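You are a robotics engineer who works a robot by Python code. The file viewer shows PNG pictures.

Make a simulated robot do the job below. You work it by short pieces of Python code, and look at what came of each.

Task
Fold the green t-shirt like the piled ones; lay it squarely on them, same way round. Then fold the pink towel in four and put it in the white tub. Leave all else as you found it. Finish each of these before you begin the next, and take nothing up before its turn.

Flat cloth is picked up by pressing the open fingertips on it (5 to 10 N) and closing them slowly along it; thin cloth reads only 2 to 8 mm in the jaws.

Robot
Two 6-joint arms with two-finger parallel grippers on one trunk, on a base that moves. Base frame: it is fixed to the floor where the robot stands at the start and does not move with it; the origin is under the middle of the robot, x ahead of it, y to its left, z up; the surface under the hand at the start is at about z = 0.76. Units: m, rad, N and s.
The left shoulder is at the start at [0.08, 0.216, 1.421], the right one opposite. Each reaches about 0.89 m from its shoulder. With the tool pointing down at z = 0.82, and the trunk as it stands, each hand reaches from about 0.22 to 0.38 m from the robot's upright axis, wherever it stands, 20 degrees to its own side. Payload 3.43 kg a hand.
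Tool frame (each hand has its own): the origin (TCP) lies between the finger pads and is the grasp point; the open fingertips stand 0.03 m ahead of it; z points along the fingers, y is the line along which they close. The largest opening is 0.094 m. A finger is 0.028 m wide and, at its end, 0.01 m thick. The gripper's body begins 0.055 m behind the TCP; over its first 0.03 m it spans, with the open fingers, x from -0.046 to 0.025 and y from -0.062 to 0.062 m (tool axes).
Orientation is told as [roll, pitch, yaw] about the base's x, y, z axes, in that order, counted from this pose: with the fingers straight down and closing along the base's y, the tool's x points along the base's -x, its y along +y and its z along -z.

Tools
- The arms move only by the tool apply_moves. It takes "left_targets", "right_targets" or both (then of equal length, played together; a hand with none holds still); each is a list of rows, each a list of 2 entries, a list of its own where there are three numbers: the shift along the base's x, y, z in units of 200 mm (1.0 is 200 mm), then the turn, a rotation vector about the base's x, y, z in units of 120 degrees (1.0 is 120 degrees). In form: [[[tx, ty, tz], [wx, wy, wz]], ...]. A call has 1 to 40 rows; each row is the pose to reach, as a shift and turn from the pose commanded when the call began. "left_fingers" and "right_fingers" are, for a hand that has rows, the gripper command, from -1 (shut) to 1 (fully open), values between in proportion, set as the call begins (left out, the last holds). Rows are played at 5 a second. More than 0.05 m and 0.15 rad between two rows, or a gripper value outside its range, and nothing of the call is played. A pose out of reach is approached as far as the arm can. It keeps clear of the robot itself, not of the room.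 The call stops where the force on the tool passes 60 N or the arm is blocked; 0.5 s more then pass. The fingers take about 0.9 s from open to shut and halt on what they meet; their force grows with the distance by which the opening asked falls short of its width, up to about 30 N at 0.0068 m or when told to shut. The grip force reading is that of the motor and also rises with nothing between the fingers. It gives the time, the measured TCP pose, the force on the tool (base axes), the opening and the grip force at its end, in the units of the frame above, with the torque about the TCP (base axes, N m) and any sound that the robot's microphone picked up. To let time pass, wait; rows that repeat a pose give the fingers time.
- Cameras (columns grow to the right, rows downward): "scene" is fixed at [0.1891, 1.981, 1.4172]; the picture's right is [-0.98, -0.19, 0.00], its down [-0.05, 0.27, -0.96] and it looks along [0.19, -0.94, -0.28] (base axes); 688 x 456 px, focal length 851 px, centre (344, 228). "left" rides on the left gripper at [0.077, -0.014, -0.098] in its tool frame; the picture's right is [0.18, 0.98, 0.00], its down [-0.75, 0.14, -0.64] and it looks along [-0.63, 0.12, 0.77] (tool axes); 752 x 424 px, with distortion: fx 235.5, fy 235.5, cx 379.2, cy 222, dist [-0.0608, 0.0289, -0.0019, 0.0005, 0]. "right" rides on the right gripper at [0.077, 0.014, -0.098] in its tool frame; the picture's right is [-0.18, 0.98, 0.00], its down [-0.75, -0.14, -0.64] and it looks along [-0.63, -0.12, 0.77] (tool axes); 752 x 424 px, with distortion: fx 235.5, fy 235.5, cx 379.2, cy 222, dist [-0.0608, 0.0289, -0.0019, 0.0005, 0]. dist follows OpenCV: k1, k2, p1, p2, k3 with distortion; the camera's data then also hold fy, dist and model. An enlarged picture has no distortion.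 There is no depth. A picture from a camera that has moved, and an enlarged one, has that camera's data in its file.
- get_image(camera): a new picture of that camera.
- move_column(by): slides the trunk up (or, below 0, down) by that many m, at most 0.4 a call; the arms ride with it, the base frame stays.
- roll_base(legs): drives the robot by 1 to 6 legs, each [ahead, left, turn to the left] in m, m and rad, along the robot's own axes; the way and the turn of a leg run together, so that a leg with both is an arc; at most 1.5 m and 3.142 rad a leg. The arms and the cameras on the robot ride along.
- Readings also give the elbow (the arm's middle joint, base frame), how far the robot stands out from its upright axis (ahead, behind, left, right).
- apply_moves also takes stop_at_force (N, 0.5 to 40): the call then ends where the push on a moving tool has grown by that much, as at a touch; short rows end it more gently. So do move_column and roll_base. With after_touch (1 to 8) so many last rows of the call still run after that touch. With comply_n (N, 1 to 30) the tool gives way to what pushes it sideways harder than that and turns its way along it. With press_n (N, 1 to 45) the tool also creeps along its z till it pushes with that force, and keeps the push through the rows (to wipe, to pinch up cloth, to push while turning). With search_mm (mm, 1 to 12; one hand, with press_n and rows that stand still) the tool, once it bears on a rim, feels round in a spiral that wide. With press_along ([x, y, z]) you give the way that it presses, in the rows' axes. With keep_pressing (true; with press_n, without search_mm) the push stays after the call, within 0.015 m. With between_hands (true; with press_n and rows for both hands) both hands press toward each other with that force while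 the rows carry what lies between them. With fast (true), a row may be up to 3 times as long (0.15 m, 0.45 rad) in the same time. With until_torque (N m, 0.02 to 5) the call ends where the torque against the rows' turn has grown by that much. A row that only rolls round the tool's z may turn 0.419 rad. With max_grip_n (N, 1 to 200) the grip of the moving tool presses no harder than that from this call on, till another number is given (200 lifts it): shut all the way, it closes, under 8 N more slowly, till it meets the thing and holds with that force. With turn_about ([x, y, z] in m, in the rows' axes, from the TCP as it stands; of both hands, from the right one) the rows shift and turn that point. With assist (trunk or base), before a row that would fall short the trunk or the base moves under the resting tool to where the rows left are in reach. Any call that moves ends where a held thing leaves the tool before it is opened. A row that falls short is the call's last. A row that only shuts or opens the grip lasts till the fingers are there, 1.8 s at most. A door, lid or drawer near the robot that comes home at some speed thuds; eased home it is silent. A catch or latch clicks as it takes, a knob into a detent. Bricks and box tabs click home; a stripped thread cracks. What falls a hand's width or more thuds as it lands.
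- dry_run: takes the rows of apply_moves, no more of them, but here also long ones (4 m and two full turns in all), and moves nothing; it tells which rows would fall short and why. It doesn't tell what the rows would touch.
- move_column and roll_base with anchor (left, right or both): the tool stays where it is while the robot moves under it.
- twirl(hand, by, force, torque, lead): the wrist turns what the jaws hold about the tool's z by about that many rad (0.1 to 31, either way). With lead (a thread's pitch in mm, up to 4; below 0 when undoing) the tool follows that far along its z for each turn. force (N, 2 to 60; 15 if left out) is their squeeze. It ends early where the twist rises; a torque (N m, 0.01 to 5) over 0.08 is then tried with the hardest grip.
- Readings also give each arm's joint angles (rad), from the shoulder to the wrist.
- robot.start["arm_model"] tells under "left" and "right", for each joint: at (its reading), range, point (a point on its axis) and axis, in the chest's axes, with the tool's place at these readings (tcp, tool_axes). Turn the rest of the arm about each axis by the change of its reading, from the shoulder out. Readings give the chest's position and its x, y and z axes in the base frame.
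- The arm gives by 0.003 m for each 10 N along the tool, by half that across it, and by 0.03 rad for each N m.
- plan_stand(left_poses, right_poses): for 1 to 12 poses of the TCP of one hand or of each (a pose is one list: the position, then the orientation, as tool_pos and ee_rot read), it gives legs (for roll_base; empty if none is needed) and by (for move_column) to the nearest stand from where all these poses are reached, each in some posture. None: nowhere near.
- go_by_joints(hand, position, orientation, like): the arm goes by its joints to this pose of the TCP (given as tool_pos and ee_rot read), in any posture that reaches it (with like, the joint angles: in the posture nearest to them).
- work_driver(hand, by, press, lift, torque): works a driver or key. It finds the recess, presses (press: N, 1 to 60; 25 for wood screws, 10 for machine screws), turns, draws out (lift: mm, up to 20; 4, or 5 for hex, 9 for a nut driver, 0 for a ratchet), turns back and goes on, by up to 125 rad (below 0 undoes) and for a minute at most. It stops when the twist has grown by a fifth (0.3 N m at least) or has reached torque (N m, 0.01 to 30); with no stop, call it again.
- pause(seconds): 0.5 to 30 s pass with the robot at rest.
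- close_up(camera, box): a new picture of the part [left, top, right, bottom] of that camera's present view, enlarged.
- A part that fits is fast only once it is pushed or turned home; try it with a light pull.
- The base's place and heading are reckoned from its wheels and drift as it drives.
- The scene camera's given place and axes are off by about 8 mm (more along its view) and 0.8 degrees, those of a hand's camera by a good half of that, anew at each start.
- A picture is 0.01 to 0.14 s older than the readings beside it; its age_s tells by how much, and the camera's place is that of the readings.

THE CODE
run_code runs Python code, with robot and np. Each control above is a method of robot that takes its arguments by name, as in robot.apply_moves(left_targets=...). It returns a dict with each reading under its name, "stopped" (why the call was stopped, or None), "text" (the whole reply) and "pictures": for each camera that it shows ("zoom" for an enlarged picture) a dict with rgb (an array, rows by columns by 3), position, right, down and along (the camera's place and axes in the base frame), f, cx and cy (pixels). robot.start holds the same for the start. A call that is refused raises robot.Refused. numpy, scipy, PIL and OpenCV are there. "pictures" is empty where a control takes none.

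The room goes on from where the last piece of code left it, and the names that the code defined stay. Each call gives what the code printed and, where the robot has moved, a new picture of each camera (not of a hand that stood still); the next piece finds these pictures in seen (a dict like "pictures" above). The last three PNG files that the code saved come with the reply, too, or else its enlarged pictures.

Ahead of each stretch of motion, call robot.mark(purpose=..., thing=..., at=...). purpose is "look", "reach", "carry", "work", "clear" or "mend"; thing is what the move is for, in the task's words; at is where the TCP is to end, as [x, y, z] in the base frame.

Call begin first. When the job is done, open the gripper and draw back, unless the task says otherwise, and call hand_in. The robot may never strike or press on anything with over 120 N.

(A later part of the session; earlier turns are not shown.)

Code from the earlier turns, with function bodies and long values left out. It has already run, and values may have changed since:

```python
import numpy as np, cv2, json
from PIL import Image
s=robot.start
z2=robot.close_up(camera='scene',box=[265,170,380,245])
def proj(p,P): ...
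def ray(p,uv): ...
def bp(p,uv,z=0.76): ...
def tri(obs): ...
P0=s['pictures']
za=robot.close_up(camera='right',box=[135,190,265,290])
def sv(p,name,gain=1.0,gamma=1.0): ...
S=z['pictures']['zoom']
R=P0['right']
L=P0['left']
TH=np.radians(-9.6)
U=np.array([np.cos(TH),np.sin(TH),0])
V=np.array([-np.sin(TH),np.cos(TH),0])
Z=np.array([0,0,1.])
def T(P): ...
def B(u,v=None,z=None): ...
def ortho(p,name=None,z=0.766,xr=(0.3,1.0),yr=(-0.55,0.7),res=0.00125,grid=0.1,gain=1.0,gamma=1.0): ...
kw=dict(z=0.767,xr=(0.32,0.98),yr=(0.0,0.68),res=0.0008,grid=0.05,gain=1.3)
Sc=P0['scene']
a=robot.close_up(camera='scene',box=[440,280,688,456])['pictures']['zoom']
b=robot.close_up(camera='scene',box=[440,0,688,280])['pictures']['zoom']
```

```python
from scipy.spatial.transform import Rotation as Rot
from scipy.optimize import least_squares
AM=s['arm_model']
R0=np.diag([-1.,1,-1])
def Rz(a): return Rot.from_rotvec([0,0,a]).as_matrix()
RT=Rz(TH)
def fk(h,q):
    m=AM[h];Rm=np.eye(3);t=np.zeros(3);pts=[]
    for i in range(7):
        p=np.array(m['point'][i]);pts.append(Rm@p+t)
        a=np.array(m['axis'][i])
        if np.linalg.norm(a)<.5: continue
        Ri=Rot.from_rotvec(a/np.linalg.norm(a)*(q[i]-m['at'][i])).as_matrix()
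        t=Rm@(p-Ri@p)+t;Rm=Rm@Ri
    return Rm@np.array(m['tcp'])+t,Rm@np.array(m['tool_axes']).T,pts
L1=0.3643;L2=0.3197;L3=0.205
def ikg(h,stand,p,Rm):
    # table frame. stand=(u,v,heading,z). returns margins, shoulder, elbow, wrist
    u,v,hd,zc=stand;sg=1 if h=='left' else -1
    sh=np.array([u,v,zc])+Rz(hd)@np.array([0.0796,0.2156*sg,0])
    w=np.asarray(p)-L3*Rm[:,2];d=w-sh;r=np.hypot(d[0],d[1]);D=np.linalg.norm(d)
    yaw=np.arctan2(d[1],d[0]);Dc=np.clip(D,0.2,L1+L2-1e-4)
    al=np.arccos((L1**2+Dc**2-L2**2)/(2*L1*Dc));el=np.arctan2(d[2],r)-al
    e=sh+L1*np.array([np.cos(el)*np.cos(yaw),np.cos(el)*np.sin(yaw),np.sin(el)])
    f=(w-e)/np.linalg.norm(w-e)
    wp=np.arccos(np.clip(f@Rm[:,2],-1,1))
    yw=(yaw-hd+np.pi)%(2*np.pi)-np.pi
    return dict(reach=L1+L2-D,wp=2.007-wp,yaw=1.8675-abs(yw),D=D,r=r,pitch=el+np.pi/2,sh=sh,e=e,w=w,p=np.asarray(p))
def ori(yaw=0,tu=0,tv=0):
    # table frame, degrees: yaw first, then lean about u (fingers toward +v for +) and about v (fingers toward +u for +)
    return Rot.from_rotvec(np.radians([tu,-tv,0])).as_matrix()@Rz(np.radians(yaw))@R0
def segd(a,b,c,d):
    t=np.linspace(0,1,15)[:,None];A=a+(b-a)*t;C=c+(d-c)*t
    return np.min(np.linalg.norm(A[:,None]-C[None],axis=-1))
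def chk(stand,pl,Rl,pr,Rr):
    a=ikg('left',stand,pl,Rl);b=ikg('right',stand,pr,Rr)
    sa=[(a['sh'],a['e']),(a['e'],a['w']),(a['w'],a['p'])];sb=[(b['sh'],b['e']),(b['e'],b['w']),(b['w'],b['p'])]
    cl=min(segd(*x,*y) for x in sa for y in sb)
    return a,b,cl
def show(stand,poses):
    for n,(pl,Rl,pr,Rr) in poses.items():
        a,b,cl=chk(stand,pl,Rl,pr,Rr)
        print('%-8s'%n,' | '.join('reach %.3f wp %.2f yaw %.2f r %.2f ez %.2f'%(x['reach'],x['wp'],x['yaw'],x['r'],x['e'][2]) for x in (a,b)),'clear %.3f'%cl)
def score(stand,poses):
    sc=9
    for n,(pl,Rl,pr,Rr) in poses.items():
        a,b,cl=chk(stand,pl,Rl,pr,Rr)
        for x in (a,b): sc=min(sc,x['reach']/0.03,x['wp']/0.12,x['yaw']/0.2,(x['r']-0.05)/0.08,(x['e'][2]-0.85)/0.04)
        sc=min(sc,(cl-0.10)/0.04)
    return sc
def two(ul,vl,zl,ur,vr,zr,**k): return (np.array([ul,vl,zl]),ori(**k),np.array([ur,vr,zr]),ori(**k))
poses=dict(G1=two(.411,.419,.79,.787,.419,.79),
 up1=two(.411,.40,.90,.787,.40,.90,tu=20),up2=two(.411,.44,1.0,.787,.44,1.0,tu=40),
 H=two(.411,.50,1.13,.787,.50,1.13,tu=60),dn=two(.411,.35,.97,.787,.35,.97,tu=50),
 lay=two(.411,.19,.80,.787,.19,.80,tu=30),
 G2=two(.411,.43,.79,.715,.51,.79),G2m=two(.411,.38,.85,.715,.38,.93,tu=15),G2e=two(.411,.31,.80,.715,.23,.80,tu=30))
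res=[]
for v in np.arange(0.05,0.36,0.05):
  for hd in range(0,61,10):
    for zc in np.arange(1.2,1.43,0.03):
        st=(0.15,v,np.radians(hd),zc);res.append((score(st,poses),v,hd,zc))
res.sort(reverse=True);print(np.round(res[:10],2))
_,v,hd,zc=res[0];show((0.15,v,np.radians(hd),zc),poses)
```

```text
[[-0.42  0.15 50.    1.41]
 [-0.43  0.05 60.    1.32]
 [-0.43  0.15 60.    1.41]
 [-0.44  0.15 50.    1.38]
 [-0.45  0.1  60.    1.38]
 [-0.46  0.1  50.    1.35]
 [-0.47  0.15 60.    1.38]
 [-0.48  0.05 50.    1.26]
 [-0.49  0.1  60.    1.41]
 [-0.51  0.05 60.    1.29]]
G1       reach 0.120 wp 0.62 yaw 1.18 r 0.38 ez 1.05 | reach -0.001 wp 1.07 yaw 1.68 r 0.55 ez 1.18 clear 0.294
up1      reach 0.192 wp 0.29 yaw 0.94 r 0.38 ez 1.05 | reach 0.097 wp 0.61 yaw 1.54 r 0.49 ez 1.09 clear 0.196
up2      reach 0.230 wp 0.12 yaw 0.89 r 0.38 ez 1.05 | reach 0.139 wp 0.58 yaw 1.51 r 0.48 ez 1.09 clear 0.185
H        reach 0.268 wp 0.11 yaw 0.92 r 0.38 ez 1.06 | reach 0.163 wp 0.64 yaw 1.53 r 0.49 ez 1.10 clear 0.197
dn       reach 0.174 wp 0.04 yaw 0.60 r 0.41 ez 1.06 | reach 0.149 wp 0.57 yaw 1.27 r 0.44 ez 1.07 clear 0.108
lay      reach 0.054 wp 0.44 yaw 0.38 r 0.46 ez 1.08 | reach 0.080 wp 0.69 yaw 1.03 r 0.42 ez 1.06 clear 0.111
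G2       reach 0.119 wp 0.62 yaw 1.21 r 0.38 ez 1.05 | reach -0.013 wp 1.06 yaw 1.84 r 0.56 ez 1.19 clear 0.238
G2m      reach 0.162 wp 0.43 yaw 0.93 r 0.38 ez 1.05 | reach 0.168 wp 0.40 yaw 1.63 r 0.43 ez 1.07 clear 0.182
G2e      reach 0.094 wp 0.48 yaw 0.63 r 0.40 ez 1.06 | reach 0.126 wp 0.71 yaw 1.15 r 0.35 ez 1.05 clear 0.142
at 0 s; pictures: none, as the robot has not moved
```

```python
def ikv(h,stand,P,Zax):
    u,v,hd,zc=stand;sg=1 if h=='left' else -1
    sh=np.array([u,v,zc])+Rz(hd)@np.array([0.0796,0.2156*sg,0])
    w=P-L3*Zax;d=w-sh;r=np.hypot(d[:,0],d[:,1]);D=np.linalg.norm(d,axis=1)
    yaw=np.arctan2(d[:,1],d[:,0]);Dc=np.clip(D,0.2,L1+L2-1e-4)
    el=np.arctan2(d[:,2],r)-np.arccos((L1**2+Dc**2-L2**2)/(2*L1*Dc))
    e=sh+L1*np.stack([np.cos(el)*np.cos(yaw),np.cos(el)*np.sin(yaw),np.sin(el)],1)
    f=w-e;f/=np.linalg.norm(f,axis=1)[:,None]
    wp=2.007-np.arccos(np.clip((f*Zax).sum(1),-1,1))
    yw=1.8675-abs((yaw-hd+np.pi)%(2*np.pi)-np.pi)
    sc=np.minimum.reduce([(L1+L2-D)/0.025,wp/0.1,yw/0.2,(r-0.05)/0.08,(e[:,2]-0.85)/0.04])
    t=np.linspace(0,1,6)[None,:,None]
    pts=np.concatenate([sh+(e-sh)[:,None]*t,e[:,None]+(w-e)[:,None]*t,w[:,None]+(P-w)[:,None]*t],1)
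    return sc,pts
def best(stand,pl,pr,tus,tvs=(0,)):
    O=[(a,b) for a in tus for b in tvs];Zx=np.array([ZC.setdefault(o,None) if ZC.get(o) is not None else ZC.__setitem__(o,ori(0,*o)[:,2]) or ZC[o] for o in O])
    a,pa=ikv('left',stand,np.tile(pl,(len(O),1)),Zx);b,pb=ikv('right',stand,np.tile(pr,(len(O),1)),Zx)
    cl=np.linalg.norm(pa[:,None,:,None]-pb[None,:,None,:],axis=-1).min((2,3))
    sc=np.minimum(np.minimum(a[:,None],b[None]),(cl-0.11)/0.03)
    i,j=np.unravel_index(sc.argmax(),sc.shape);return sc[i,j],O[i],O[j]
ZC={}
def variant(side,vf):
    if side=='L':
        return [('G1',(.411,.419,.79),(.787,.419,.79),(0,)),('H',(.40,vf+.33,1.12),(.776,vf+.33,1.12),(20,40,60,75)),('dn',(.40,vf+.17,.96),(.776,vf+.17,.96),(0,20,40,60)),
        ('lay',(.40,vf,.80),(.776,vf,.80),(0,15,30)),('G2',(.40,vf+.235,.79),(.70,vf+.315,.79),(0,)),('G2m',(.40,vf+.18,.85),(.70,vf+.18,.93),(0,20)),('G2e',(.40,vf+.12,.80),(.70,vf+.04,.80),(0,15,30))]
    return [('G1',(.411,.233,.79),(.787,.233,.79),(0,)),('H',(.40,vf-.33,1.12),(.776,vf-.33,1.12),(-60,-40,-20,20,40,60)),('dn',(.40,vf-.17,.96),(.776,vf-.17,.96),(-40,-20,0,20,40)),
        ('lay',(.40,vf,.80),(.776,vf,.80),(-30,-15,0,10)),('G2',(.40,vf-.235,.79),(.70,vf-.315,.79),(0,)),('G2m',(.40,vf-.18,.85),(.70,vf-.18,.93),(0,-20)),('G2e',(.40,vf-.12,.80),(.70,vf-.04,.80),(0,-15,-30))]
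for side,vf in (('L',.17),('L',.21),('R',.46),('R',.5)):
    res=[]
    for v in np.arange(-0.05,0.31,0.05):
      for hd in range(20,81,10):
        for zc in np.arange(1.24,1.45,0.04):
            st=(0.17,v,np.radians(hd),zc);m=9
            for n,pl,pr,tus in variant(side,vf):
                m=min(m,best(st,np.array(pl),np.array(pr),tus)[0])
                if m<-0.5:break
            res.append((m,v,hd,zc))
    res.sort(reverse=True);print(side,vf,np.round(res[:4],2).tolist())
    _,v,hd,zc=res[0]
    for n,pl,pr,tus in variant(side,vf): print('   ',n,best((0.17,v,np.radians(hd),zc),np.array(pl),np.array(pr),tus))
```

```text
L 0.17 [[1.17, -0.05, 80.0, 1.28], [1.12, 0.0, 70.0, 1.32], [1.09, 0.05, 60.0, 1.32], [1.02, 0.0, 70.0, 1.28]]
    G1 (np.float64(1.5230939531346221), (0, 0), (0, 0))
    H (np.float64(4.208241748150396), (60, 0), (60, 0))
    dn (np.float64(2.3392069937435256), (40, 0), (40, 0))
    lay (np.float64(1.9157893036874067), (0, 0), (15, 0))
    G2 (np.float64(1.510127081734085), (0, 0), (0, 0))
    G2m (np.float64(1.1674710043748426), (0, 0), (20, 0))
    G2e (np.float64(1.7264772131343231), (0, 0), (0, 0))
L 0.21 [[1.43, 0.05, 70.0, 1.32], [1.06, 0.0, 80.0, 1.32], [1.04, 0.0, 80.0, 1.28], [1.0, 0.2, 60.0, 1.44]]
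    G1 (np.float64(2.350841915877271), (0, 0), (0, 0))
    H (np.float64(3.623969178036962), (75, 0), (60, 0))
    dn (np.float64(1.663729837228729), (40, 0), (40, 0))
    lay (np.float64(1.718120900430325), (0, 0), (30, 0))
    G2 (np.float64(1.4262183127887607), (0, 0), (0, 0))
    G2m (np.float64(2.0487893344734243), (0, 0), (20, 0))
    G2e (np.float64(2.708682175896476), (0, 0), (0, 0))
R 0.46 [[-0.01, 0.1, 60.0, 1.44], [-0.07, 0.2, 20.0, 1.32], [-0.12, 0.1, 50.0, 1.4], [-0.13, 0.15, 50.0, 1.44]]
    G1 (np.float64(2.58056862493258), (0, 0), (0, 0))
    H (np.float64(-0.00924754601994593), (-60, 0), (60, 0))
    dn (np.float64(1.7413400416541824), (0, 0), (0, 0))
    lay (np.float64(-0.0017424770291052383), (-30, 0), (10, 0))
    G2 (np.float64(2.0334375888278053), (0, 0), (0, 0))
    G2m (np.float64(2.6500063575938015), (-20, 0), (0, 0))
    G2e (np.float64(1.7440131121106273), (0, 0), (0, 0))
R 0.5 [[0.11, 0.15, 50.0, 1.4], [0.08, 0.1, 60.0, 1.4], [0.03, 0.2, 40.0, 1.4], [-0.04, 0.1, 70.0, 1.44]]
    G1 (np.float64(1.5429873063719703), (0, 0), (0, 0))
    H (np.float64(0.1685933439496745), (-60, 0), (60, 0))
    dn (np.float64(0.47022323540354405), (-40, 0), (0, 0))
    lay (np.float64(0.11258642917132189), (-30, 0), (10, 0))
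    G2 (np.float64(2.323192950101604), (0, 0), (0, 0))
    G2m (np.float64(1.5910267997289629), (0, 0), (0, 0))
    G2e (np.float64(1.914943276222436), (0, 0), (0, 0))
at 0 s; pictures: none, as the robot has not moved
```

```python
tt=np.linspace(0,1,25)[:,None]
WIRES=np.concatenate([np.array(a)+(np.array(b)-np.array(a))*tt for a,b in [((.22,0,.26),(0,0,1.38)),((.157,-.2,.265),(-.05,-.05,1.38)),((.157,.2,.265),(-.05,.05,1.38))]])[[i for i in range(75) if 10<i%25<21]]
def best2(stand,pl,pr,Zl,Zr):
    a,pa=ikv('left',stand,np.tile(pl,(len(Zl),1)),Zl);b,pb=ikv('right',stand,np.tile(pr,(len(Zr),1)),Zr)
    W=WIRES@Rz(stand[2]).T+np.array([stand[0],stand[1],0])
    a=np.minimum(a,(np.linalg.norm(pa[:,5:,None]-W,axis=-1).min((1,2))-0.06)/0.03)
    b=np.minimum(b,(np.linalg.norm(pb[:,5:,None]-W,axis=-1).min((1,2))-0.06)/0.03)
    cl=np.linalg.norm(pa[:,None,:,None]-pb[None,:,None,:],axis=-1).min((2,3))
    sc=np.minimum(np.minimum(a[:,None],b[None]),(cl-0.10)/0.03)
    i,j=np.unravel_index(sc.argmax(),sc.shape);return sc[i,j],i,j
def zl(d,ts): return np.array([np.sin(np.radians(t))*d-np.cos(np.radians(t))*Z for t in ts])
def lay(psi,C0):
    a=np.array([np.cos(psi),np.sin(psi),0]);n=np.array([-np.sin(psi),np.cos(psi),0]);C=np.array([*C0,0])
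    P=lambda x,y,z:C+x*a+y*n+z*Z
    A=[('G1',np.array([.411,.419,.79]),np.array([.787,.419,.79]),zl(n,[0])),
     ('H',P(.018,.33,1.12),P(.394,.33,1.12),zl(n,[45,60])),('dn',P(.018,.18,.96),P(.394,.18,.96),zl(n,[40,50])),
     ('lay',P(.018,.04,.80),P(.394,.04,.80),zl(n,[30,40])),('G2',P(.018,.235,.79),P(.32,.315,.79),zl(n,[0])),
     ('G2m',P(.018,.18,.85),P(.32,.18,.93),zl(n,[15,30])),('G2e',P(.018,.14,.80),P(.32,.06,.80),zl(n,[30,40]))]
    Bq=[('G3',P(.39,.16,.79),P(.39,.02,.79),zl(a,[0])),('G3m',P(.22,.16,.98),P(.22,.02,.98),zl(a,[20,40])),('G3e',P(.06,.16,.82),P(.06,.02,.82),zl(a,[20,30,40]))]
    return A,Bq
def srch(PP,vs,hds,zs,u=0.17):
    res=[]
    for v in vs:
      for hd in hds:
        for zc in zs:
            st=(u,v,np.radians(hd),zc);m=9
            for n,pl,pr,Zx in PP:
                m=min(m,best2(st,pl,pr,Zx,Zx)[0])
                if m<-0.3:break
            res.append((m,v,hd,zc))
    res.sort(reverse=True);return res
for psi,C0 in ((0,(.38,.22)),(-15,(.38,.28)),(-25,(.38,.32)),(-35,(.38,.37)),(-45,(.38,.42))):
    A,Bq=lay(np.radians(psi),C0)
    r=srch(A,np.arange(0.0,0.36,0.05),range(20,71,10),np.arange(1.24,1.42,0.04))
    r2=srch(Bq,np.arange(0.05,0.41,0.05),range(-40,21,10),np.arange(1.20,1.38,0.04))
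    print(psi,np.round(r[:3],2).tolist(),'\n     ',np.round(r2[:3],2).tolist())
```

```text
0 [[0.34, 0.0, 70.0, 1.28], [0.32, 0.05, 60.0, 1.28], [0.31, 0.0, 70.0, 1.24]] 
      [[1.33, 0.4, -10.0, 1.32], [1.33, 0.4, -10.0, 1.28], [1.33, 0.35, 0.0, 1.32]]
-15 [[0.65, 0.1, 50.0, 1.24], [0.65, 0.05, 70.0, 1.32], [0.62, 0.1, 60.0, 1.32]] 
      [[1.33, 0.4, -10.0, 1.28], [1.33, 0.35, -10.0, 1.32], [1.33, 0.35, -10.0, 1.28]]
-25 [[0.78, 0.15, 50.0, 1.32], [0.72, 0.15, 50.0, 1.28], [0.65, 0.05, 60.0, 1.24]] 
      [[1.33, 0.4, -20.0, 1.28], [1.23, 0.35, -10.0, 1.28], [1.08, 0.4, -20.0, 1.32]]
-35 [[0.88, 0.25, 30.0, 1.28], [0.76, 0.2, 40.0, 1.32], [0.65, 0.1, 50.0, 1.24]] 
      [[1.03, 0.4, -20.0, 1.32], [0.87, 0.35, -10.0, 1.32], [0.83, 0.4, -10.0, 1.28]]
-45 [[1.06, 0.3, 20.0, 1.28], [0.77, 0.25, 30.0, 1.32], [0.66, 0.25, 20.0, 1.24]] 
      [[0.54, 0.4, -20.0, 1.36], [0.49, 0.35, -10.0, 1.36], [0.47, 0.4, -20.0, 1.32]]
at 0 s; pictures: none, as the robot has not moved
```

```python
def lay(psi,C0):
    a=np.array([np.cos(psi),np.sin(psi),0]);n=np.array([-np.sin(psi),np.cos(psi),0]);C=np.array([*C0,0])
    P=lambda x,y,z:C+x*a+y*n+z*Z
    A=[('G1',np.array([.409,.422,.79]),np.array([.785,.422,.79]),zl(n,[0])),
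     ('H',P(.018,.32,1.12),P(.394,.32,1.12),zl(n,[45,60])),('dn',P(.018,.18,.96),P(.394,.18,.96),zl(n,[40,50])),
     ('lay',P(.018,.04,.80),P(.394,.04,.80),zl(n,[30,40])),('G2',P(.018,.235,.79),P(.32,.315,.79),zl(n,[0])),
     ('G2m',P(.018,.19,.85),P(.32,.19,.93),zl(n,[15,30])),('G2e',P(.018,.15,.80),P(.32,.07,.80),zl(n,[30,40]))]
    Bq=[('G3',P(.03,.165,.79),P(.03,.025,.79),zl(a,[0])),('G3m',P(.22,.165,.97),P(.22,.025,.97),zl(a,[0,20])),('G3e',P(.39,.165,.82),P(.39,.025,.82),zl(a,[0]))]
    return A,Bq
for psi,C0 in ((-25,(.38,.31)),(-30,(.38,.33)),(-35,(.38,.35))):
    A,Bq=lay(np.radians(psi),C0)
    r=srch(A,np.arange(0.1,0.29,0.03),range(20,56,5),np.arange(1.26,1.35,0.02))
    r2=srch(Bq,np.arange(0.2,0.30,0.03),range(-40,1,5),np.arange(1.26,1.35,0.02))
    print(psi,np.round(r[:3],2).tolist(),'\n     ',np.round(r2[:3],2).tolist())
    _,v,hd,zc=r[0]
    print([(n,round(best2((.17,v,np.radians(hd),zc),pl,pr,Zx,Zx)[0],2)) for n,pl,pr,Zx in A])
    _,v,hd,zc=r2[0]
    print([(n,round(best2((.17,v,np.radians(hd),zc),pl,pr,Zx,Zx)[0],2)) for n,pl,pr,Zx in Bq])

from scipy.interpolate import PchipInterpolator
last=dict(s)
def upd(r):
    last.update({k:v for k,v in r.items() if k!='pictures'});return r
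def pose(h):
    p=T(np.array(last[h+'_tool_pos']));Rm=RT.T@Rot.from_euler('xyz',last[h+'_ee_rot']).as_matrix()@R0
    return p,Rm
def stand():
    x,y,hd=last['robot x, y, heading'];p=T(np.array([x,y,0]));return (p[0],p[1],hd-TH,last['chest position'][2])
def path(ways,speed=0.035,rspeed=0.11,start=None,minrows=3):
    # ways: {hand:[(p,R),...]} table frame; equal counts. returns {hand:[(p,R)...]} rows, eased
    F={};seg=None
    for h,w in ways.items():
        p0,Ra=(start or {}).get(h) or pose(h)
        P=np.array([p0]+[np.asarray(x[0],float) for x in w]);Rs=[Ra]+[x[1] for x in w]
        W=np.array([Rot.from_matrix(r@Ra.T).as_rotvec() for r in Rs])
        d=np.maximum(np.linalg.norm(np.diff(P,axis=0),axis=1)/speed,np.linalg.norm(np.diff(W,axis=0),axis=1)/rspeed)+1e-3
        seg=d if seg is None else np.maximum(seg,d);F[h]=(P,W,Ra)
    t=np.r_[0,np.cumsum(seg)];n=max(minrows,int(np.ceil(t[-1]*1.15)))
    while True:
        x=np.arange(1,n+1)/n;e=0.55*x+0.45*(3*x*x-2*x**3);out={};ok=True
        for h,(P,W,Ra) in F.items():
            p=PchipInterpolator(t,P)(e*t[-1]);w=PchipInterpolator(t,W)(e*t[-1])
            if np.linalg.norm(np.diff(np.r_[P[:1],p],axis=0),axis=1).max()>0.048 or np.linalg.norm(np.diff(np.r_[W[:1],w],axis=0),axis=1).max()>0.145: ok=False
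            out[h]=[(a,Rot.from_rotvec(b).as_matrix()@Ra) for a,b in zip(p,w)]
        if ok: return out
        n+=1
def rows(h,seq):
    p0,Ra=pose(h)
    return [[(RT@(p-p0)/0.2).tolist(),(RT@Rot.from_matrix(r@Ra.T).as_rotvec()/np.radians(120)).tolist()] for p,r in seq]
def args(pth): return {h+'_targets':rows(h,q) for h,q in pth.items()}
def rep(r):
    print('stopped',r['stopped'],'t',r.get('time_s'))
    for h in ('left','right'):
        p,Rm=pose(h);print(h,p,'z-axis',Rm[:,2].round(2),'y-axis',Rm[:,1].round(2),'F',last[h+'_force'],'w',last[h+'_gripper_width'],'g',last[h+'_grasp_force'])
    st=stand();print('stand',np.round([st[0],st[1],np.degrees(st[2]),st[3]],3))
    ex=[l for l in r['text'].split('\n') if l.split(':')[0] not in s]
    if ex: print(ex)
def run(pth,**k):
    r=upd(robot.apply_moves(**args(pth),**k));rep(r);return r
def dry(pth): 
    r=robot.dry_run(**args(pth));print(r['text']);return r
def fing(w): return float(np.clip(2*w/0.094-1,-1,1))
def mark(purpose,thing,p): robot.mark(purpose=purpose,thing=thing,at=[float(x) for x in B(np.asarray(p,float))])
def leg(u,v,hd):
    a=stand();th=np.radians(hd)-a[2];d=(Rz(-a[2])@np.array([u-a[0],v-a[1],0]))[:2]
    M=np.eye(2) if abs(th)<1e-6 else np.array([[np.sin(th),np.cos(th)-1],[1-np.cos(th),np.sin(th)]])/th
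    return [*map(float,np.linalg.solve(M,d)),float(th)]
def carry_back(st,p,Rm):
    # pose to take now so that it becomes (p,Rm) once the robot is at stand st
    a=stand();Q=Rz(a[2]-st[2])
    return Q@(np.asarray(p)-np.array([st[0],st[1],st[3]]))+np.array([a[0],a[1],a[3]]),Q@Rm
print(stand(),pose('left'))
```

```text
-25 [[0.96, 0.1, 50.0, 1.26], [0.93, 0.1, 55.0, 1.28], [0.93, 0.13, 50.0, 1.3]] 
      [[1.02, 0.29, -15.0, 1.34], [0.91, 0.26, -15.0, 1.34], [0.85, 0.29, -20.0, 1.34]]
[('G1', np.float64(1.3)), ('H', np.float64(3.05)), ('dn', np.float64(1.62)), ('lay', np.float64(0.99)), ('G2', np.float64(0.96)), ('G2m', np.float64(1.7)), ('G2e', np.float64(1.15))]
[('G3', np.float64(1.25)), ('G3m', np.float64(1.02)), ('G3e', np.float64(1.33))]
-30 [[1.05, 0.13, 45.0, 1.26], [1.01, 0.16, 40.0, 1.26], [1.0, 0.1, 50.0, 1.26]] 
      [[0.81, 0.29, -20.0, 1.34], [0.73, 0.29, -15.0, 1.34], [0.6, 0.26, -15.0, 1.34]]
[('G1', np.float64(1.2)), ('H', np.float64(2.91)), ('dn', np.float64(1.51)), ('lay', np.float64(1.05)), ('G2', np.float64(1.21)), ('G2m', np.float64(1.59)), ('G2e', np.float64(1.06))]
[('G3', np.float64(0.81)), ('G3m', np.float64(0.98)), ('G3e', np.float64(1.33))]
-35 [[1.06, 0.19, 35.0, 1.28], [1.02, 0.19, 35.0, 1.26], [0.95, 0.16, 40.0, 1.26]] 
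      [[0.5, 0.29, -20.0, 1.34], [0.41, 0.29, -15.0, 1.34], [0.31, 0.26, -15.0, 1.34]]
[('G1', np.float64(1.65)), ('H', np.float64(2.84)), ('dn', np.float64(1.64)), ('lay', np.float64(1.09)), ('G2', np.float64(1.13)), ('G2m', np.float64(1.81)), ('G2e', np.float64(1.06))]
[('G3', np.float64(0.5)), ('G3m', np.float64(0.67)), ('G3e', np.float64(1.33))]
(np.float64(0.0007235509752925739), np.float64(-8.046108471282943e-05), np.float64(0.17055160819145562), 1.4209) (array([0.4412, 0.4601, 0.9045]), array([[-0.986 , -0.1668, -0.002 ],
       [-0.1668,  0.986 , -0.0003],
       [ 0.002 ,  0.    , -1.    ]]))
at 0 s; pictures: none, as the robot has not moved
```

```python
SA=(0.165,0.15,np.radians(43),1.28)
gl=np.array([.409,.422,.84]);gr=np.array([.785,.422,.84])
pl=carry_back(SA,gl,ori());pr=carry_back(SA,gr,ori())
print(pl[0],pr[0]);show(stand(),{'pre':(*pl,*pr)})
pth=path({'left':[pl],'right':[pr]})
print(len(pth['left']));d=dry(pth)
print(leg(0.165,0.15,43))
```

```text
[0.3539 0.0937 0.9809] [ 0.6684 -0.1123  0.9809]
pre      reach 0.272 wp 0.03 yaw 1.30 r 0.34 ez 1.06 | reach 0.077 wp 0.32 yaw 1.85 r 0.56 ez 1.15 clear 0.252
13
left hand would fall short: row 9, 10, 11, 12, 13 (row 9: joint 5 at its end (1 is at the shoulder); short by 0.012 m and 0.017 rad; the last pose is in reach with the trunk moved by 0.05 m; with assist the robot looks for a place from which the rows are in reach)
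[0.21688698469551343, 0.06230771582103908, 0.5799399701661061]
at 0 s; pictures: scene
```

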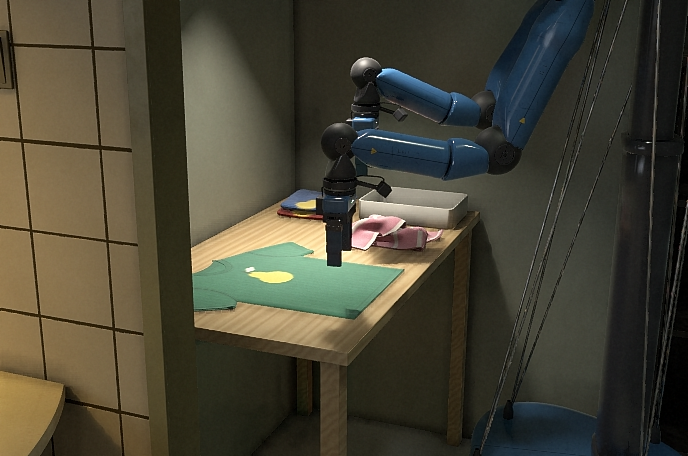

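```python
show(stand(),{'now':(*pose('left'),*pose('right'))})
for dz in (0.0,-0.01,-0.02,-0.03):
    q=(pl[0]+dz*Z,pl[1]);show(stand(),{'pre':(*q,*pr)})
    d=dry(path({'left':[q],'right':[pr]}))
```

```text
now      reach 0.126 wp 0.36 yaw 1.51 r 0.46 ez 1.09 | reach 0.147 wp 0.14 yaw 1.47 r 0.49 ez 1.11 clear 0.384
pre      reach 0.272 wp 0.03 yaw 1.30 r 0.34 ez 1.06 | reach 0.077 wp 0.32 yaw 1.85 r 0.56 ez 1.15 clear 0.252
left hand would fall short: row 9, 10, 11, 12, 13 (row 9: joint 5 at its end (1 is at the shoulder); short by 0.012 m and 0.017 rad; the last pose is in reach with the trunk moved by 0.05 m; with assist the robot looks for a place from which the rows are in reach)
pre      reach 0.266 wp 0.06 yaw 1.30 r 0.34 ez 1.06 | reach 0.077 wp 0.32 yaw 1.85 r 0.56 ez 1.15 clear 0.253
left hand would fall short: row 11, 12, 13 (row 11: joint 5 at its end (1 is at the shoulder); short by 0.029 m and 0.052 rad; the last pose is in reach with the trunk moved by 0.05 m; with assist the robot looks for a place from which the rows are in reach)
pre      reach 0.260 wp 0.09 yaw 1.30 r 0.34 ez 1.06 | reach 0.077 wp 0.32 yaw 1.85 r 0.56 ez 1.15 clear 0.252
left hand would fall short: row 13 (row 13: joint 5 at its end (1 is at the shoulder); short by 0.01 m and 0.017 rad; the last pose is in reach with the trunk moved by 0.05 m; with assist the robot looks for a place from which the rows are in reach)
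pre      reach 0.254 wp 0.13 yaw 1.30 r 0.34 ez 1.06 | reach 0.077 wp 0.32 yaw 1.85 r 0.56 ez 1.15 clear 0.252
every row is in reach
at 0 s; pictures: scene
```

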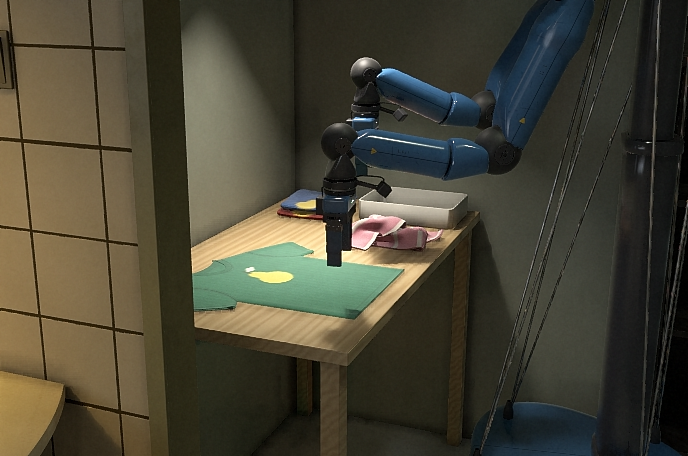

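```python
def fax(f,yaw):
    hx=np.stack([np.cos(yaw),np.sin(yaw),0*yaw],-1);e=np.arctan2(f[...,2],(f*hx).sum(-1))+0.116
    return hx*np.cos(e)[...,None]+Z*np.sin(e)[...,None]
def ikv(h,stand,P,Zax,full=False):
    u,v,hd,zc=stand;sg=1 if h=='left' else -1
    sh=np.array([u,v,zc])+Rz(hd)@np.array([0.0796,0.2156*sg,0])
    w=P-L3*Zax;d=w-sh;r=np.hypot(d[:,0],d[:,1]);D=np.linalg.norm(d,axis=1)
    yaw=np.arctan2(d[:,1],d[:,0]);Dc=np.clip(D,0.2,L1+L2-1e-4)
    el=np.arctan2(d[:,2],r)-np.arccos((L1**2+Dc**2-L2**2)/(2*L1*Dc))
    e=sh+L1*np.stack([np.cos(el)*np.cos(yaw),np.cos(el)*np.sin(yaw),np.sin(el)],1)
    f=fax(w-e,yaw)
    wp=2.007-np.arccos(np.clip((f*Zax).sum(1),-1,1))
    yw=1.8675-abs((yaw-hd+np.pi)%(2*np.pi)-np.pi)
    if full: return dict(reach=L1+L2-D[0],wp=wp[0],yaw=yw[0],D=D[0],r=r[0],sh=sh,e=e[0],w=w[0],p=P[0])
    sc=np.minimum.reduce([(L1+L2-D)/0.025,wp/0.07,yw/0.2,(r-0.05)/0.08,(e[:,2]-0.85)/0.04])
    t=np.linspace(0,1,6)[None,:,None]
    pts=np.concatenate([sh+(e-sh)[:,None]*t,e[:,None]+(w-e)[:,None]*t,w[:,None]+(P-w)[:,None]*t],1)
    return sc,pts
def ikg(h,stand,p,Rm): return ikv(h,stand,np.asarray(p,float)[None],Rm[:,2][None],True)
show(stand(),{'now':(*pose('left'),*pose('right'))})
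for psi,C0 in ((-25,(.38,.31)),(-30,(.38,.33)),(-35,(.38,.35))):
    A,Bq=lay(np.radians(psi),C0)
    r=srch(A,np.arange(0.1,0.29,0.03),range(20,56,5),np.arange(1.26,1.37,0.02))
    r2=srch(Bq,np.arange(0.2,0.30,0.03),range(-40,1,5),np.arange(1.26,1.39,0.02))
    print(psi,np.round(r[:3],2).tolist(),'\n     ',np.round(r2[:3],2).tolist())
    _,v,hd,zc=r[0]
    print([(n,float(round(best2((.17,v,np.radians(hd),zc),pl_,pr_,Zx,Zx)[0],2))) for n,pl_,pr_,Zx in A])
    _,v,hd,zc=r2[0]
    print([(n,float(round(best2((.17,v,np.radians(hd),zc),pl_,pr_,Zx,Zx)[0],2))) for n,pl_,pr_,Zx in Bq])
```

```text
now      reach 0.126 wp 0.25 yaw 1.51 r 0.46 ez 1.09 | reach 0.147 wp 0.02 yaw 1.47 r 0.49 ez 1.11 clear 0.384
-25 [[0.93, 0.1, 55.0, 1.28], [0.93, 0.13, 50.0, 1.3], [0.91, 0.1, 55.0, 1.3]] 
      [[1.09, 0.29, -10.0, 1.38], [1.04, 0.26, -10.0, 1.38], [0.81, 0.23, -5.0, 1.38]]
[('G1', 1.42), ('H', 3.51), ('dn', 2.14), ('lay', 0.93), ('G2', 1.27), ('G2m', 2.08), ('G2e', 0.94)]
[('G3', 1.33), ('G3m', 1.23), ('G3e', 1.09)]
-30 [[0.94, 0.19, 35.0, 1.28], [0.93, 0.16, 40.0, 1.28], [0.87, 0.13, 45.0, 1.28]] 
      [[0.95, 0.29, -15.0, 1.38], [0.81, 0.29, -10.0, 1.38], [0.73, 0.26, -10.0, 1.38]]
[('G1', 1.0), ('H', 2.75), ('dn', 1.38), ('lay', 1.03), ('G2', 0.94), ('G2m', 1.6), ('G2e', 1.33)]
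[('G3', 0.95), ('G3m', 1.11), ('G3e', 1.26)]
-35 [[1.0, 0.19, 35.0, 1.28], [0.95, 0.16, 40.0, 1.28], [0.94, 0.22, 30.0, 1.28]] 
      [[0.64, 0.29, -15.0, 1.38], [0.51, 0.29, -20.0, 1.38], [0.35, 0.29, -10.0, 1.38]]
[('G1', 1.0), ('H', 2.84), ('dn', 1.64), ('lay', 1.09), ('G2', 1.13), ('G2m', 1.66), ('G2e', 1.06)]
[('G3', 0.64), ('G3m', 0.65), ('G3e', 1.33)]
at 0 s; pictures: none, as the robot has not moved
```

```python
SA=(0.17,0.17,np.radians(39),1.285)
gl=np.array([.415,.422,.835]);gr=np.array([.785,.422,.84])
pl=carry_back(SA,gl,ori(0,0,14));pr=carry_back(SA,gr,ori())
print(pl[0],pr[0]);show(stand(),{'pre':(*pl,*pr)})
pth=path({'left':[pl],'right':[pr]})
d=dry(pth)
if 'every row' in d['text']:
    mark('reach','green t-shirt',[.409,.422,.79])
    r=run(pth,left_fingers=fing(0.06),right_fingers=fing(0.06))
```

```text
[0.3376 0.1002 0.9709] [ 0.6605 -0.0805  0.9759]
pre      reach 0.314 wp 0.20 yaw 1.31 r 0.27 ez 1.06 | reach 0.077 wp 0.21 yaw 1.82 r 0.56 ez 1.15 clear 0.271
every row is in reach
stopped None t 3.1
left [0.3375 0.0999 0.971 ] z-axis [ 0.21 -0.12 -0.97] y-axis [0.49 0.87 0.  ] F [2.9, 1.3, 1.7] w 0.0599 g 0.1
right [ 0.6603 -0.0812  0.9754] z-axis [-0. -0. -1.] y-axis [ 0.48  0.88 -0.  ] F [-0.8, 0.1, -0.7] w 0.0599 g 0.0
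stand [ 0.001 -0.     9.772  1.421]
["left joints allow a turn about the tool's z of: [2.793, -2.967]", "right joints allow a turn about the tool's z of: [2.269, -3.665]"]
at 3 s; pictures: scene, right, left
```

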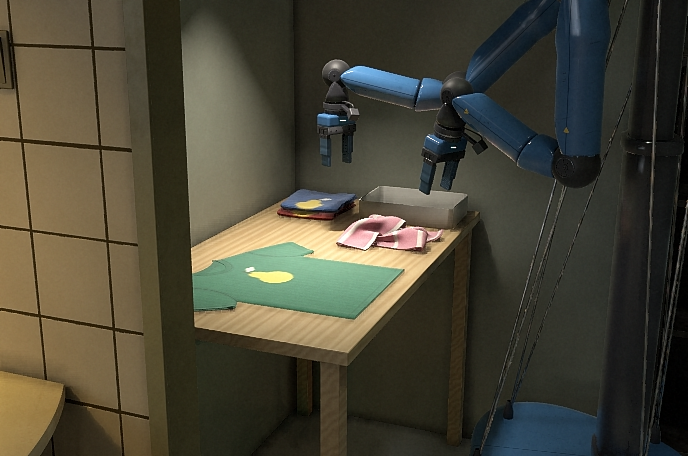

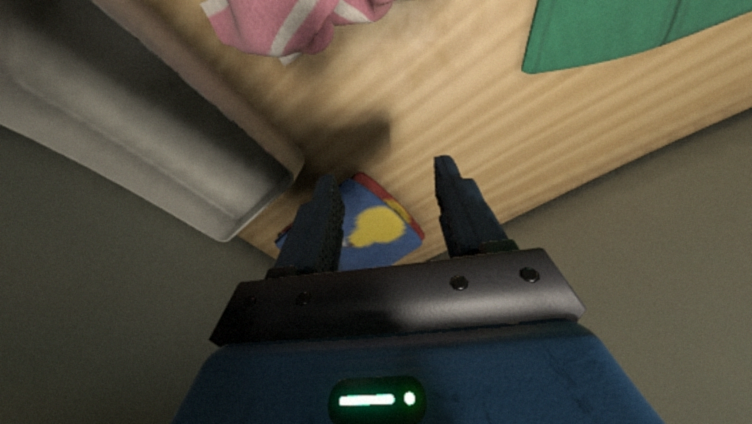

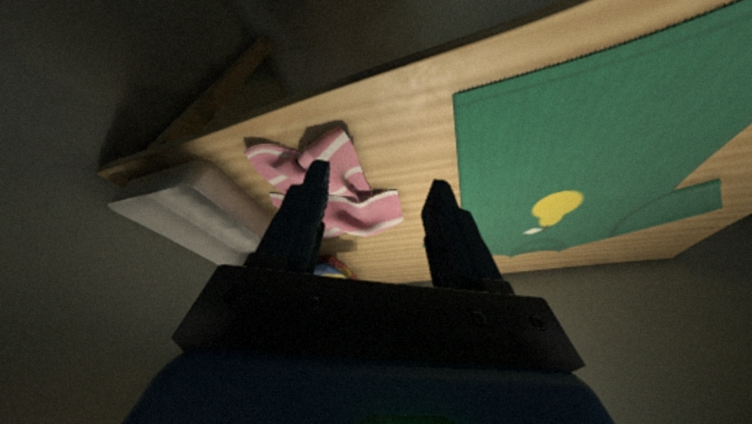

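```python
P1=dict(seen)
zp=robot.close_up(camera='scene',box=[262,172,376,248])['pictures']['zoom']
zr=robot.close_up(camera='right',box=[265,160,445,280])['pictures']['zoom']
zt=robot.close_up(camera='scene',box=[330,195,450,270])['pictures']['zoom']
zl_=robot.close_up(camera='left',box=[230,105,420,250])['pictures']['zoom']
sv(zp,'a.png',1.6,0.7);sv(zr,'b.png',1.6,0.7)
kw=dict(z=0.795,xr=(0.6,1.0),yr=(-0.45,-0.05),res=0.0007,grid=0.05,gain=1.6,gamma=0.7)
Image.fromarray(np.hstack([ortho(zr,**kw),ortho(zp,**kw)])).save('c.png')
```

```text
at 3 s; pictures: a.png, b.png, c.png
```

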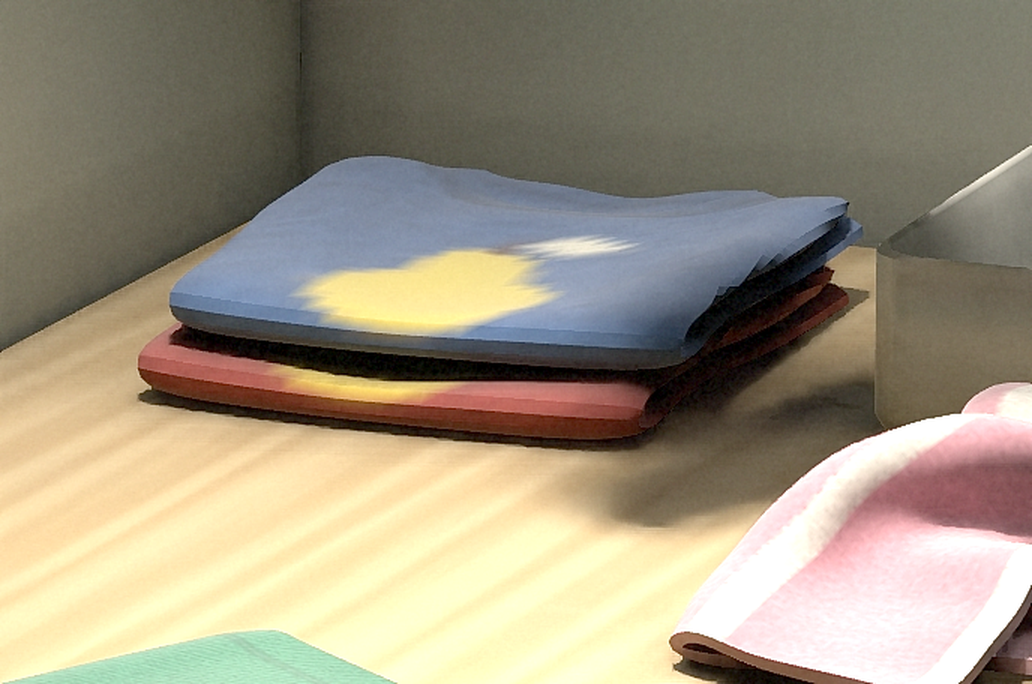

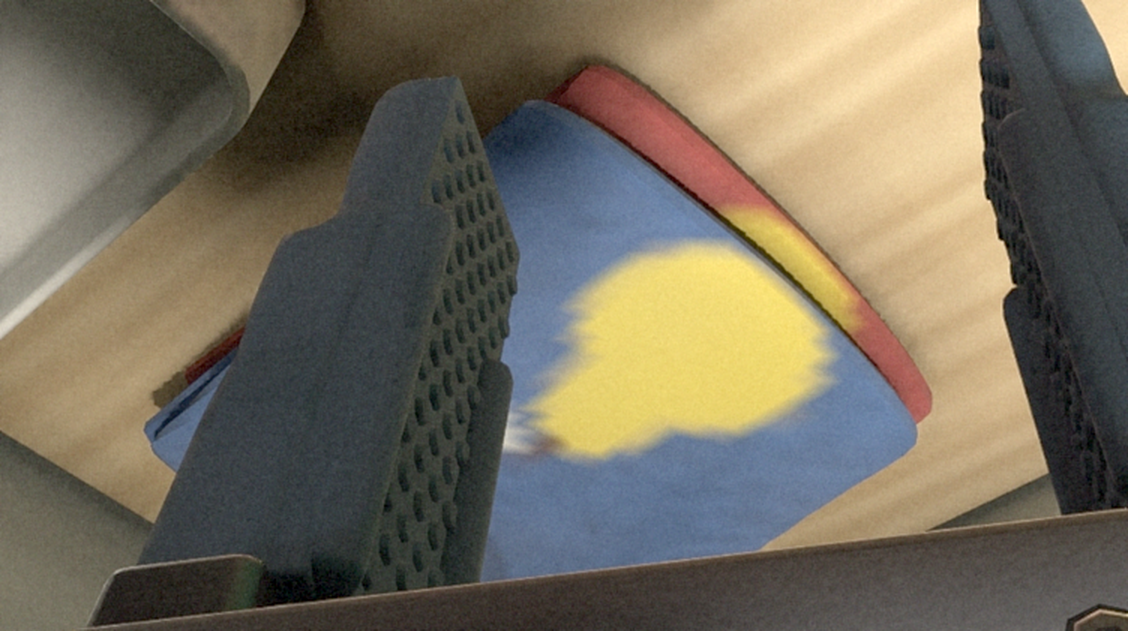

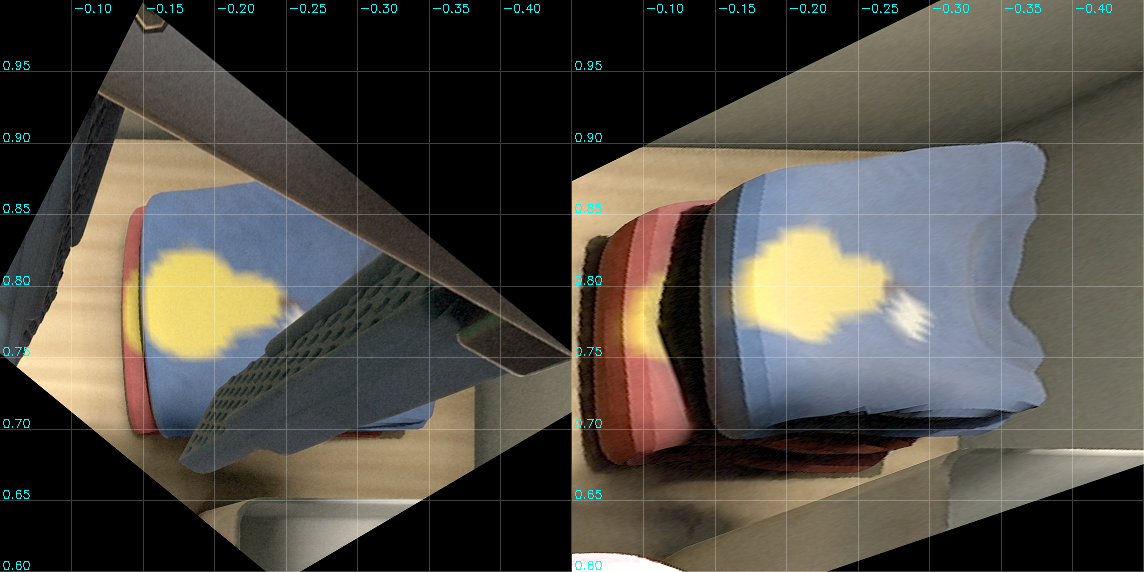

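```python
mark('reach','green t-shirt',[.409,.419,.79])
r=upd(robot.roll_base(legs=[leg(0.17,0.17,39)]));rep(r)
```

```text
stopped None t 6.0
left [0.4121 0.4287 0.9711] z-axis [ 0.24  0.01 -0.97] y-axis [-0.02  1.    0.  ] F [2.6, 1.8, 2.0] w 0.0599 g 0.1
right [0.7822 0.4355 0.9766] z-axis [-0. -0. -1.] y-axis [-0.02  1.    0.  ] F [0.1, -0.4, -0.4] w 0.0599 g 0.1
stand [ 0.175  0.173 39.852  1.421]
at 6 s; pictures: scene, right, left
```

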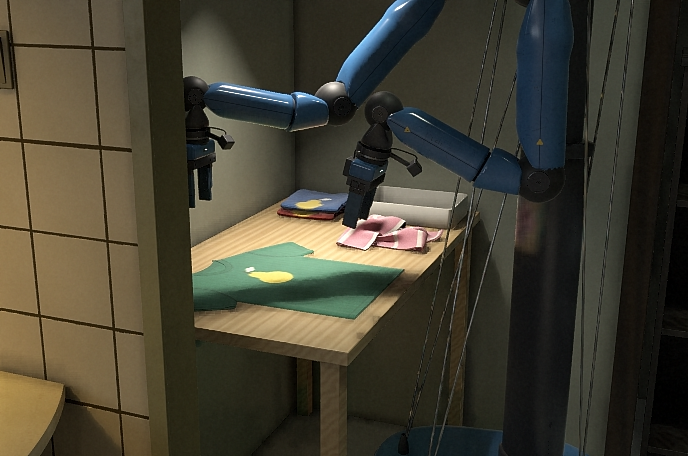

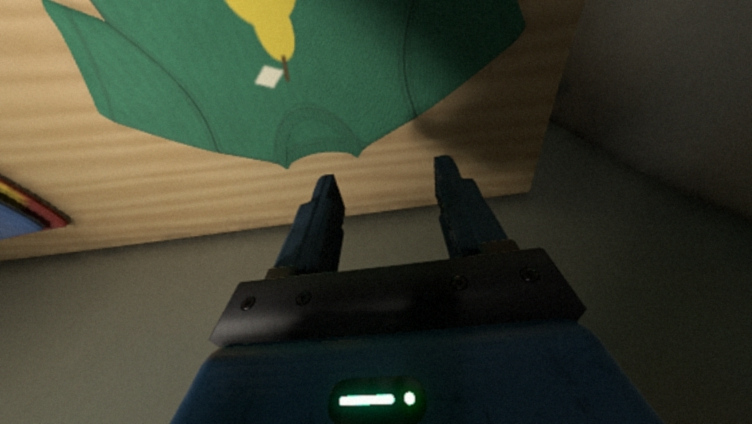

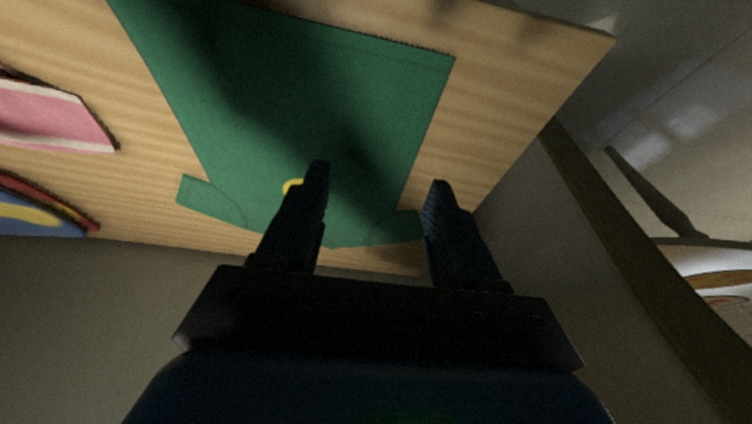

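```python
P2=dict(seen)
mark('reach','green t-shirt',[.409,.419,.79])
r=upd(robot.move_column(by=-0.132));rep(r)
P3={h:robot.get_image(camera=h)['pictures'][h] for h in ('left','right')}
kw=dict(z=0.767,xr=(0.32,0.98),yr=(0.0,0.68),res=0.0008,grid=0.05,gain=1.6,gamma=0.8)
ortho(P2['right'],'a.png',**kw);ortho(P2['left'],'b.png',**kw)
kw.update(res=0.0005,yr=(0.25,0.55))
kw['xr']=(0.68,0.92);a=ortho(P3['right'],**kw)
kw['xr']=(0.32,0.56);b=ortho(P3['left'],**kw)
Image.fromarray(np.hstack([a[:480],b[:480]])).save('c.png')
```

```text
stopped None t 8.1
left [0.4122 0.4296 0.8393] z-axis [ 0.24  0.   -0.97] y-axis [-0.02  1.    0.  ] F [2.1, 1.4, 1.4] w 0.0599 g 0.0
right [0.7823 0.4362 0.8451] z-axis [-0. -0. -1.] y-axis [-0.02  1.   -0.  ] F [-0.5, 0.0, 0.5] w 0.0599 g 0.0
stand [ 0.175  0.173 39.852  1.289]
at 8 s; pictures: scene, right, left, a.png, b.png, c.png
```

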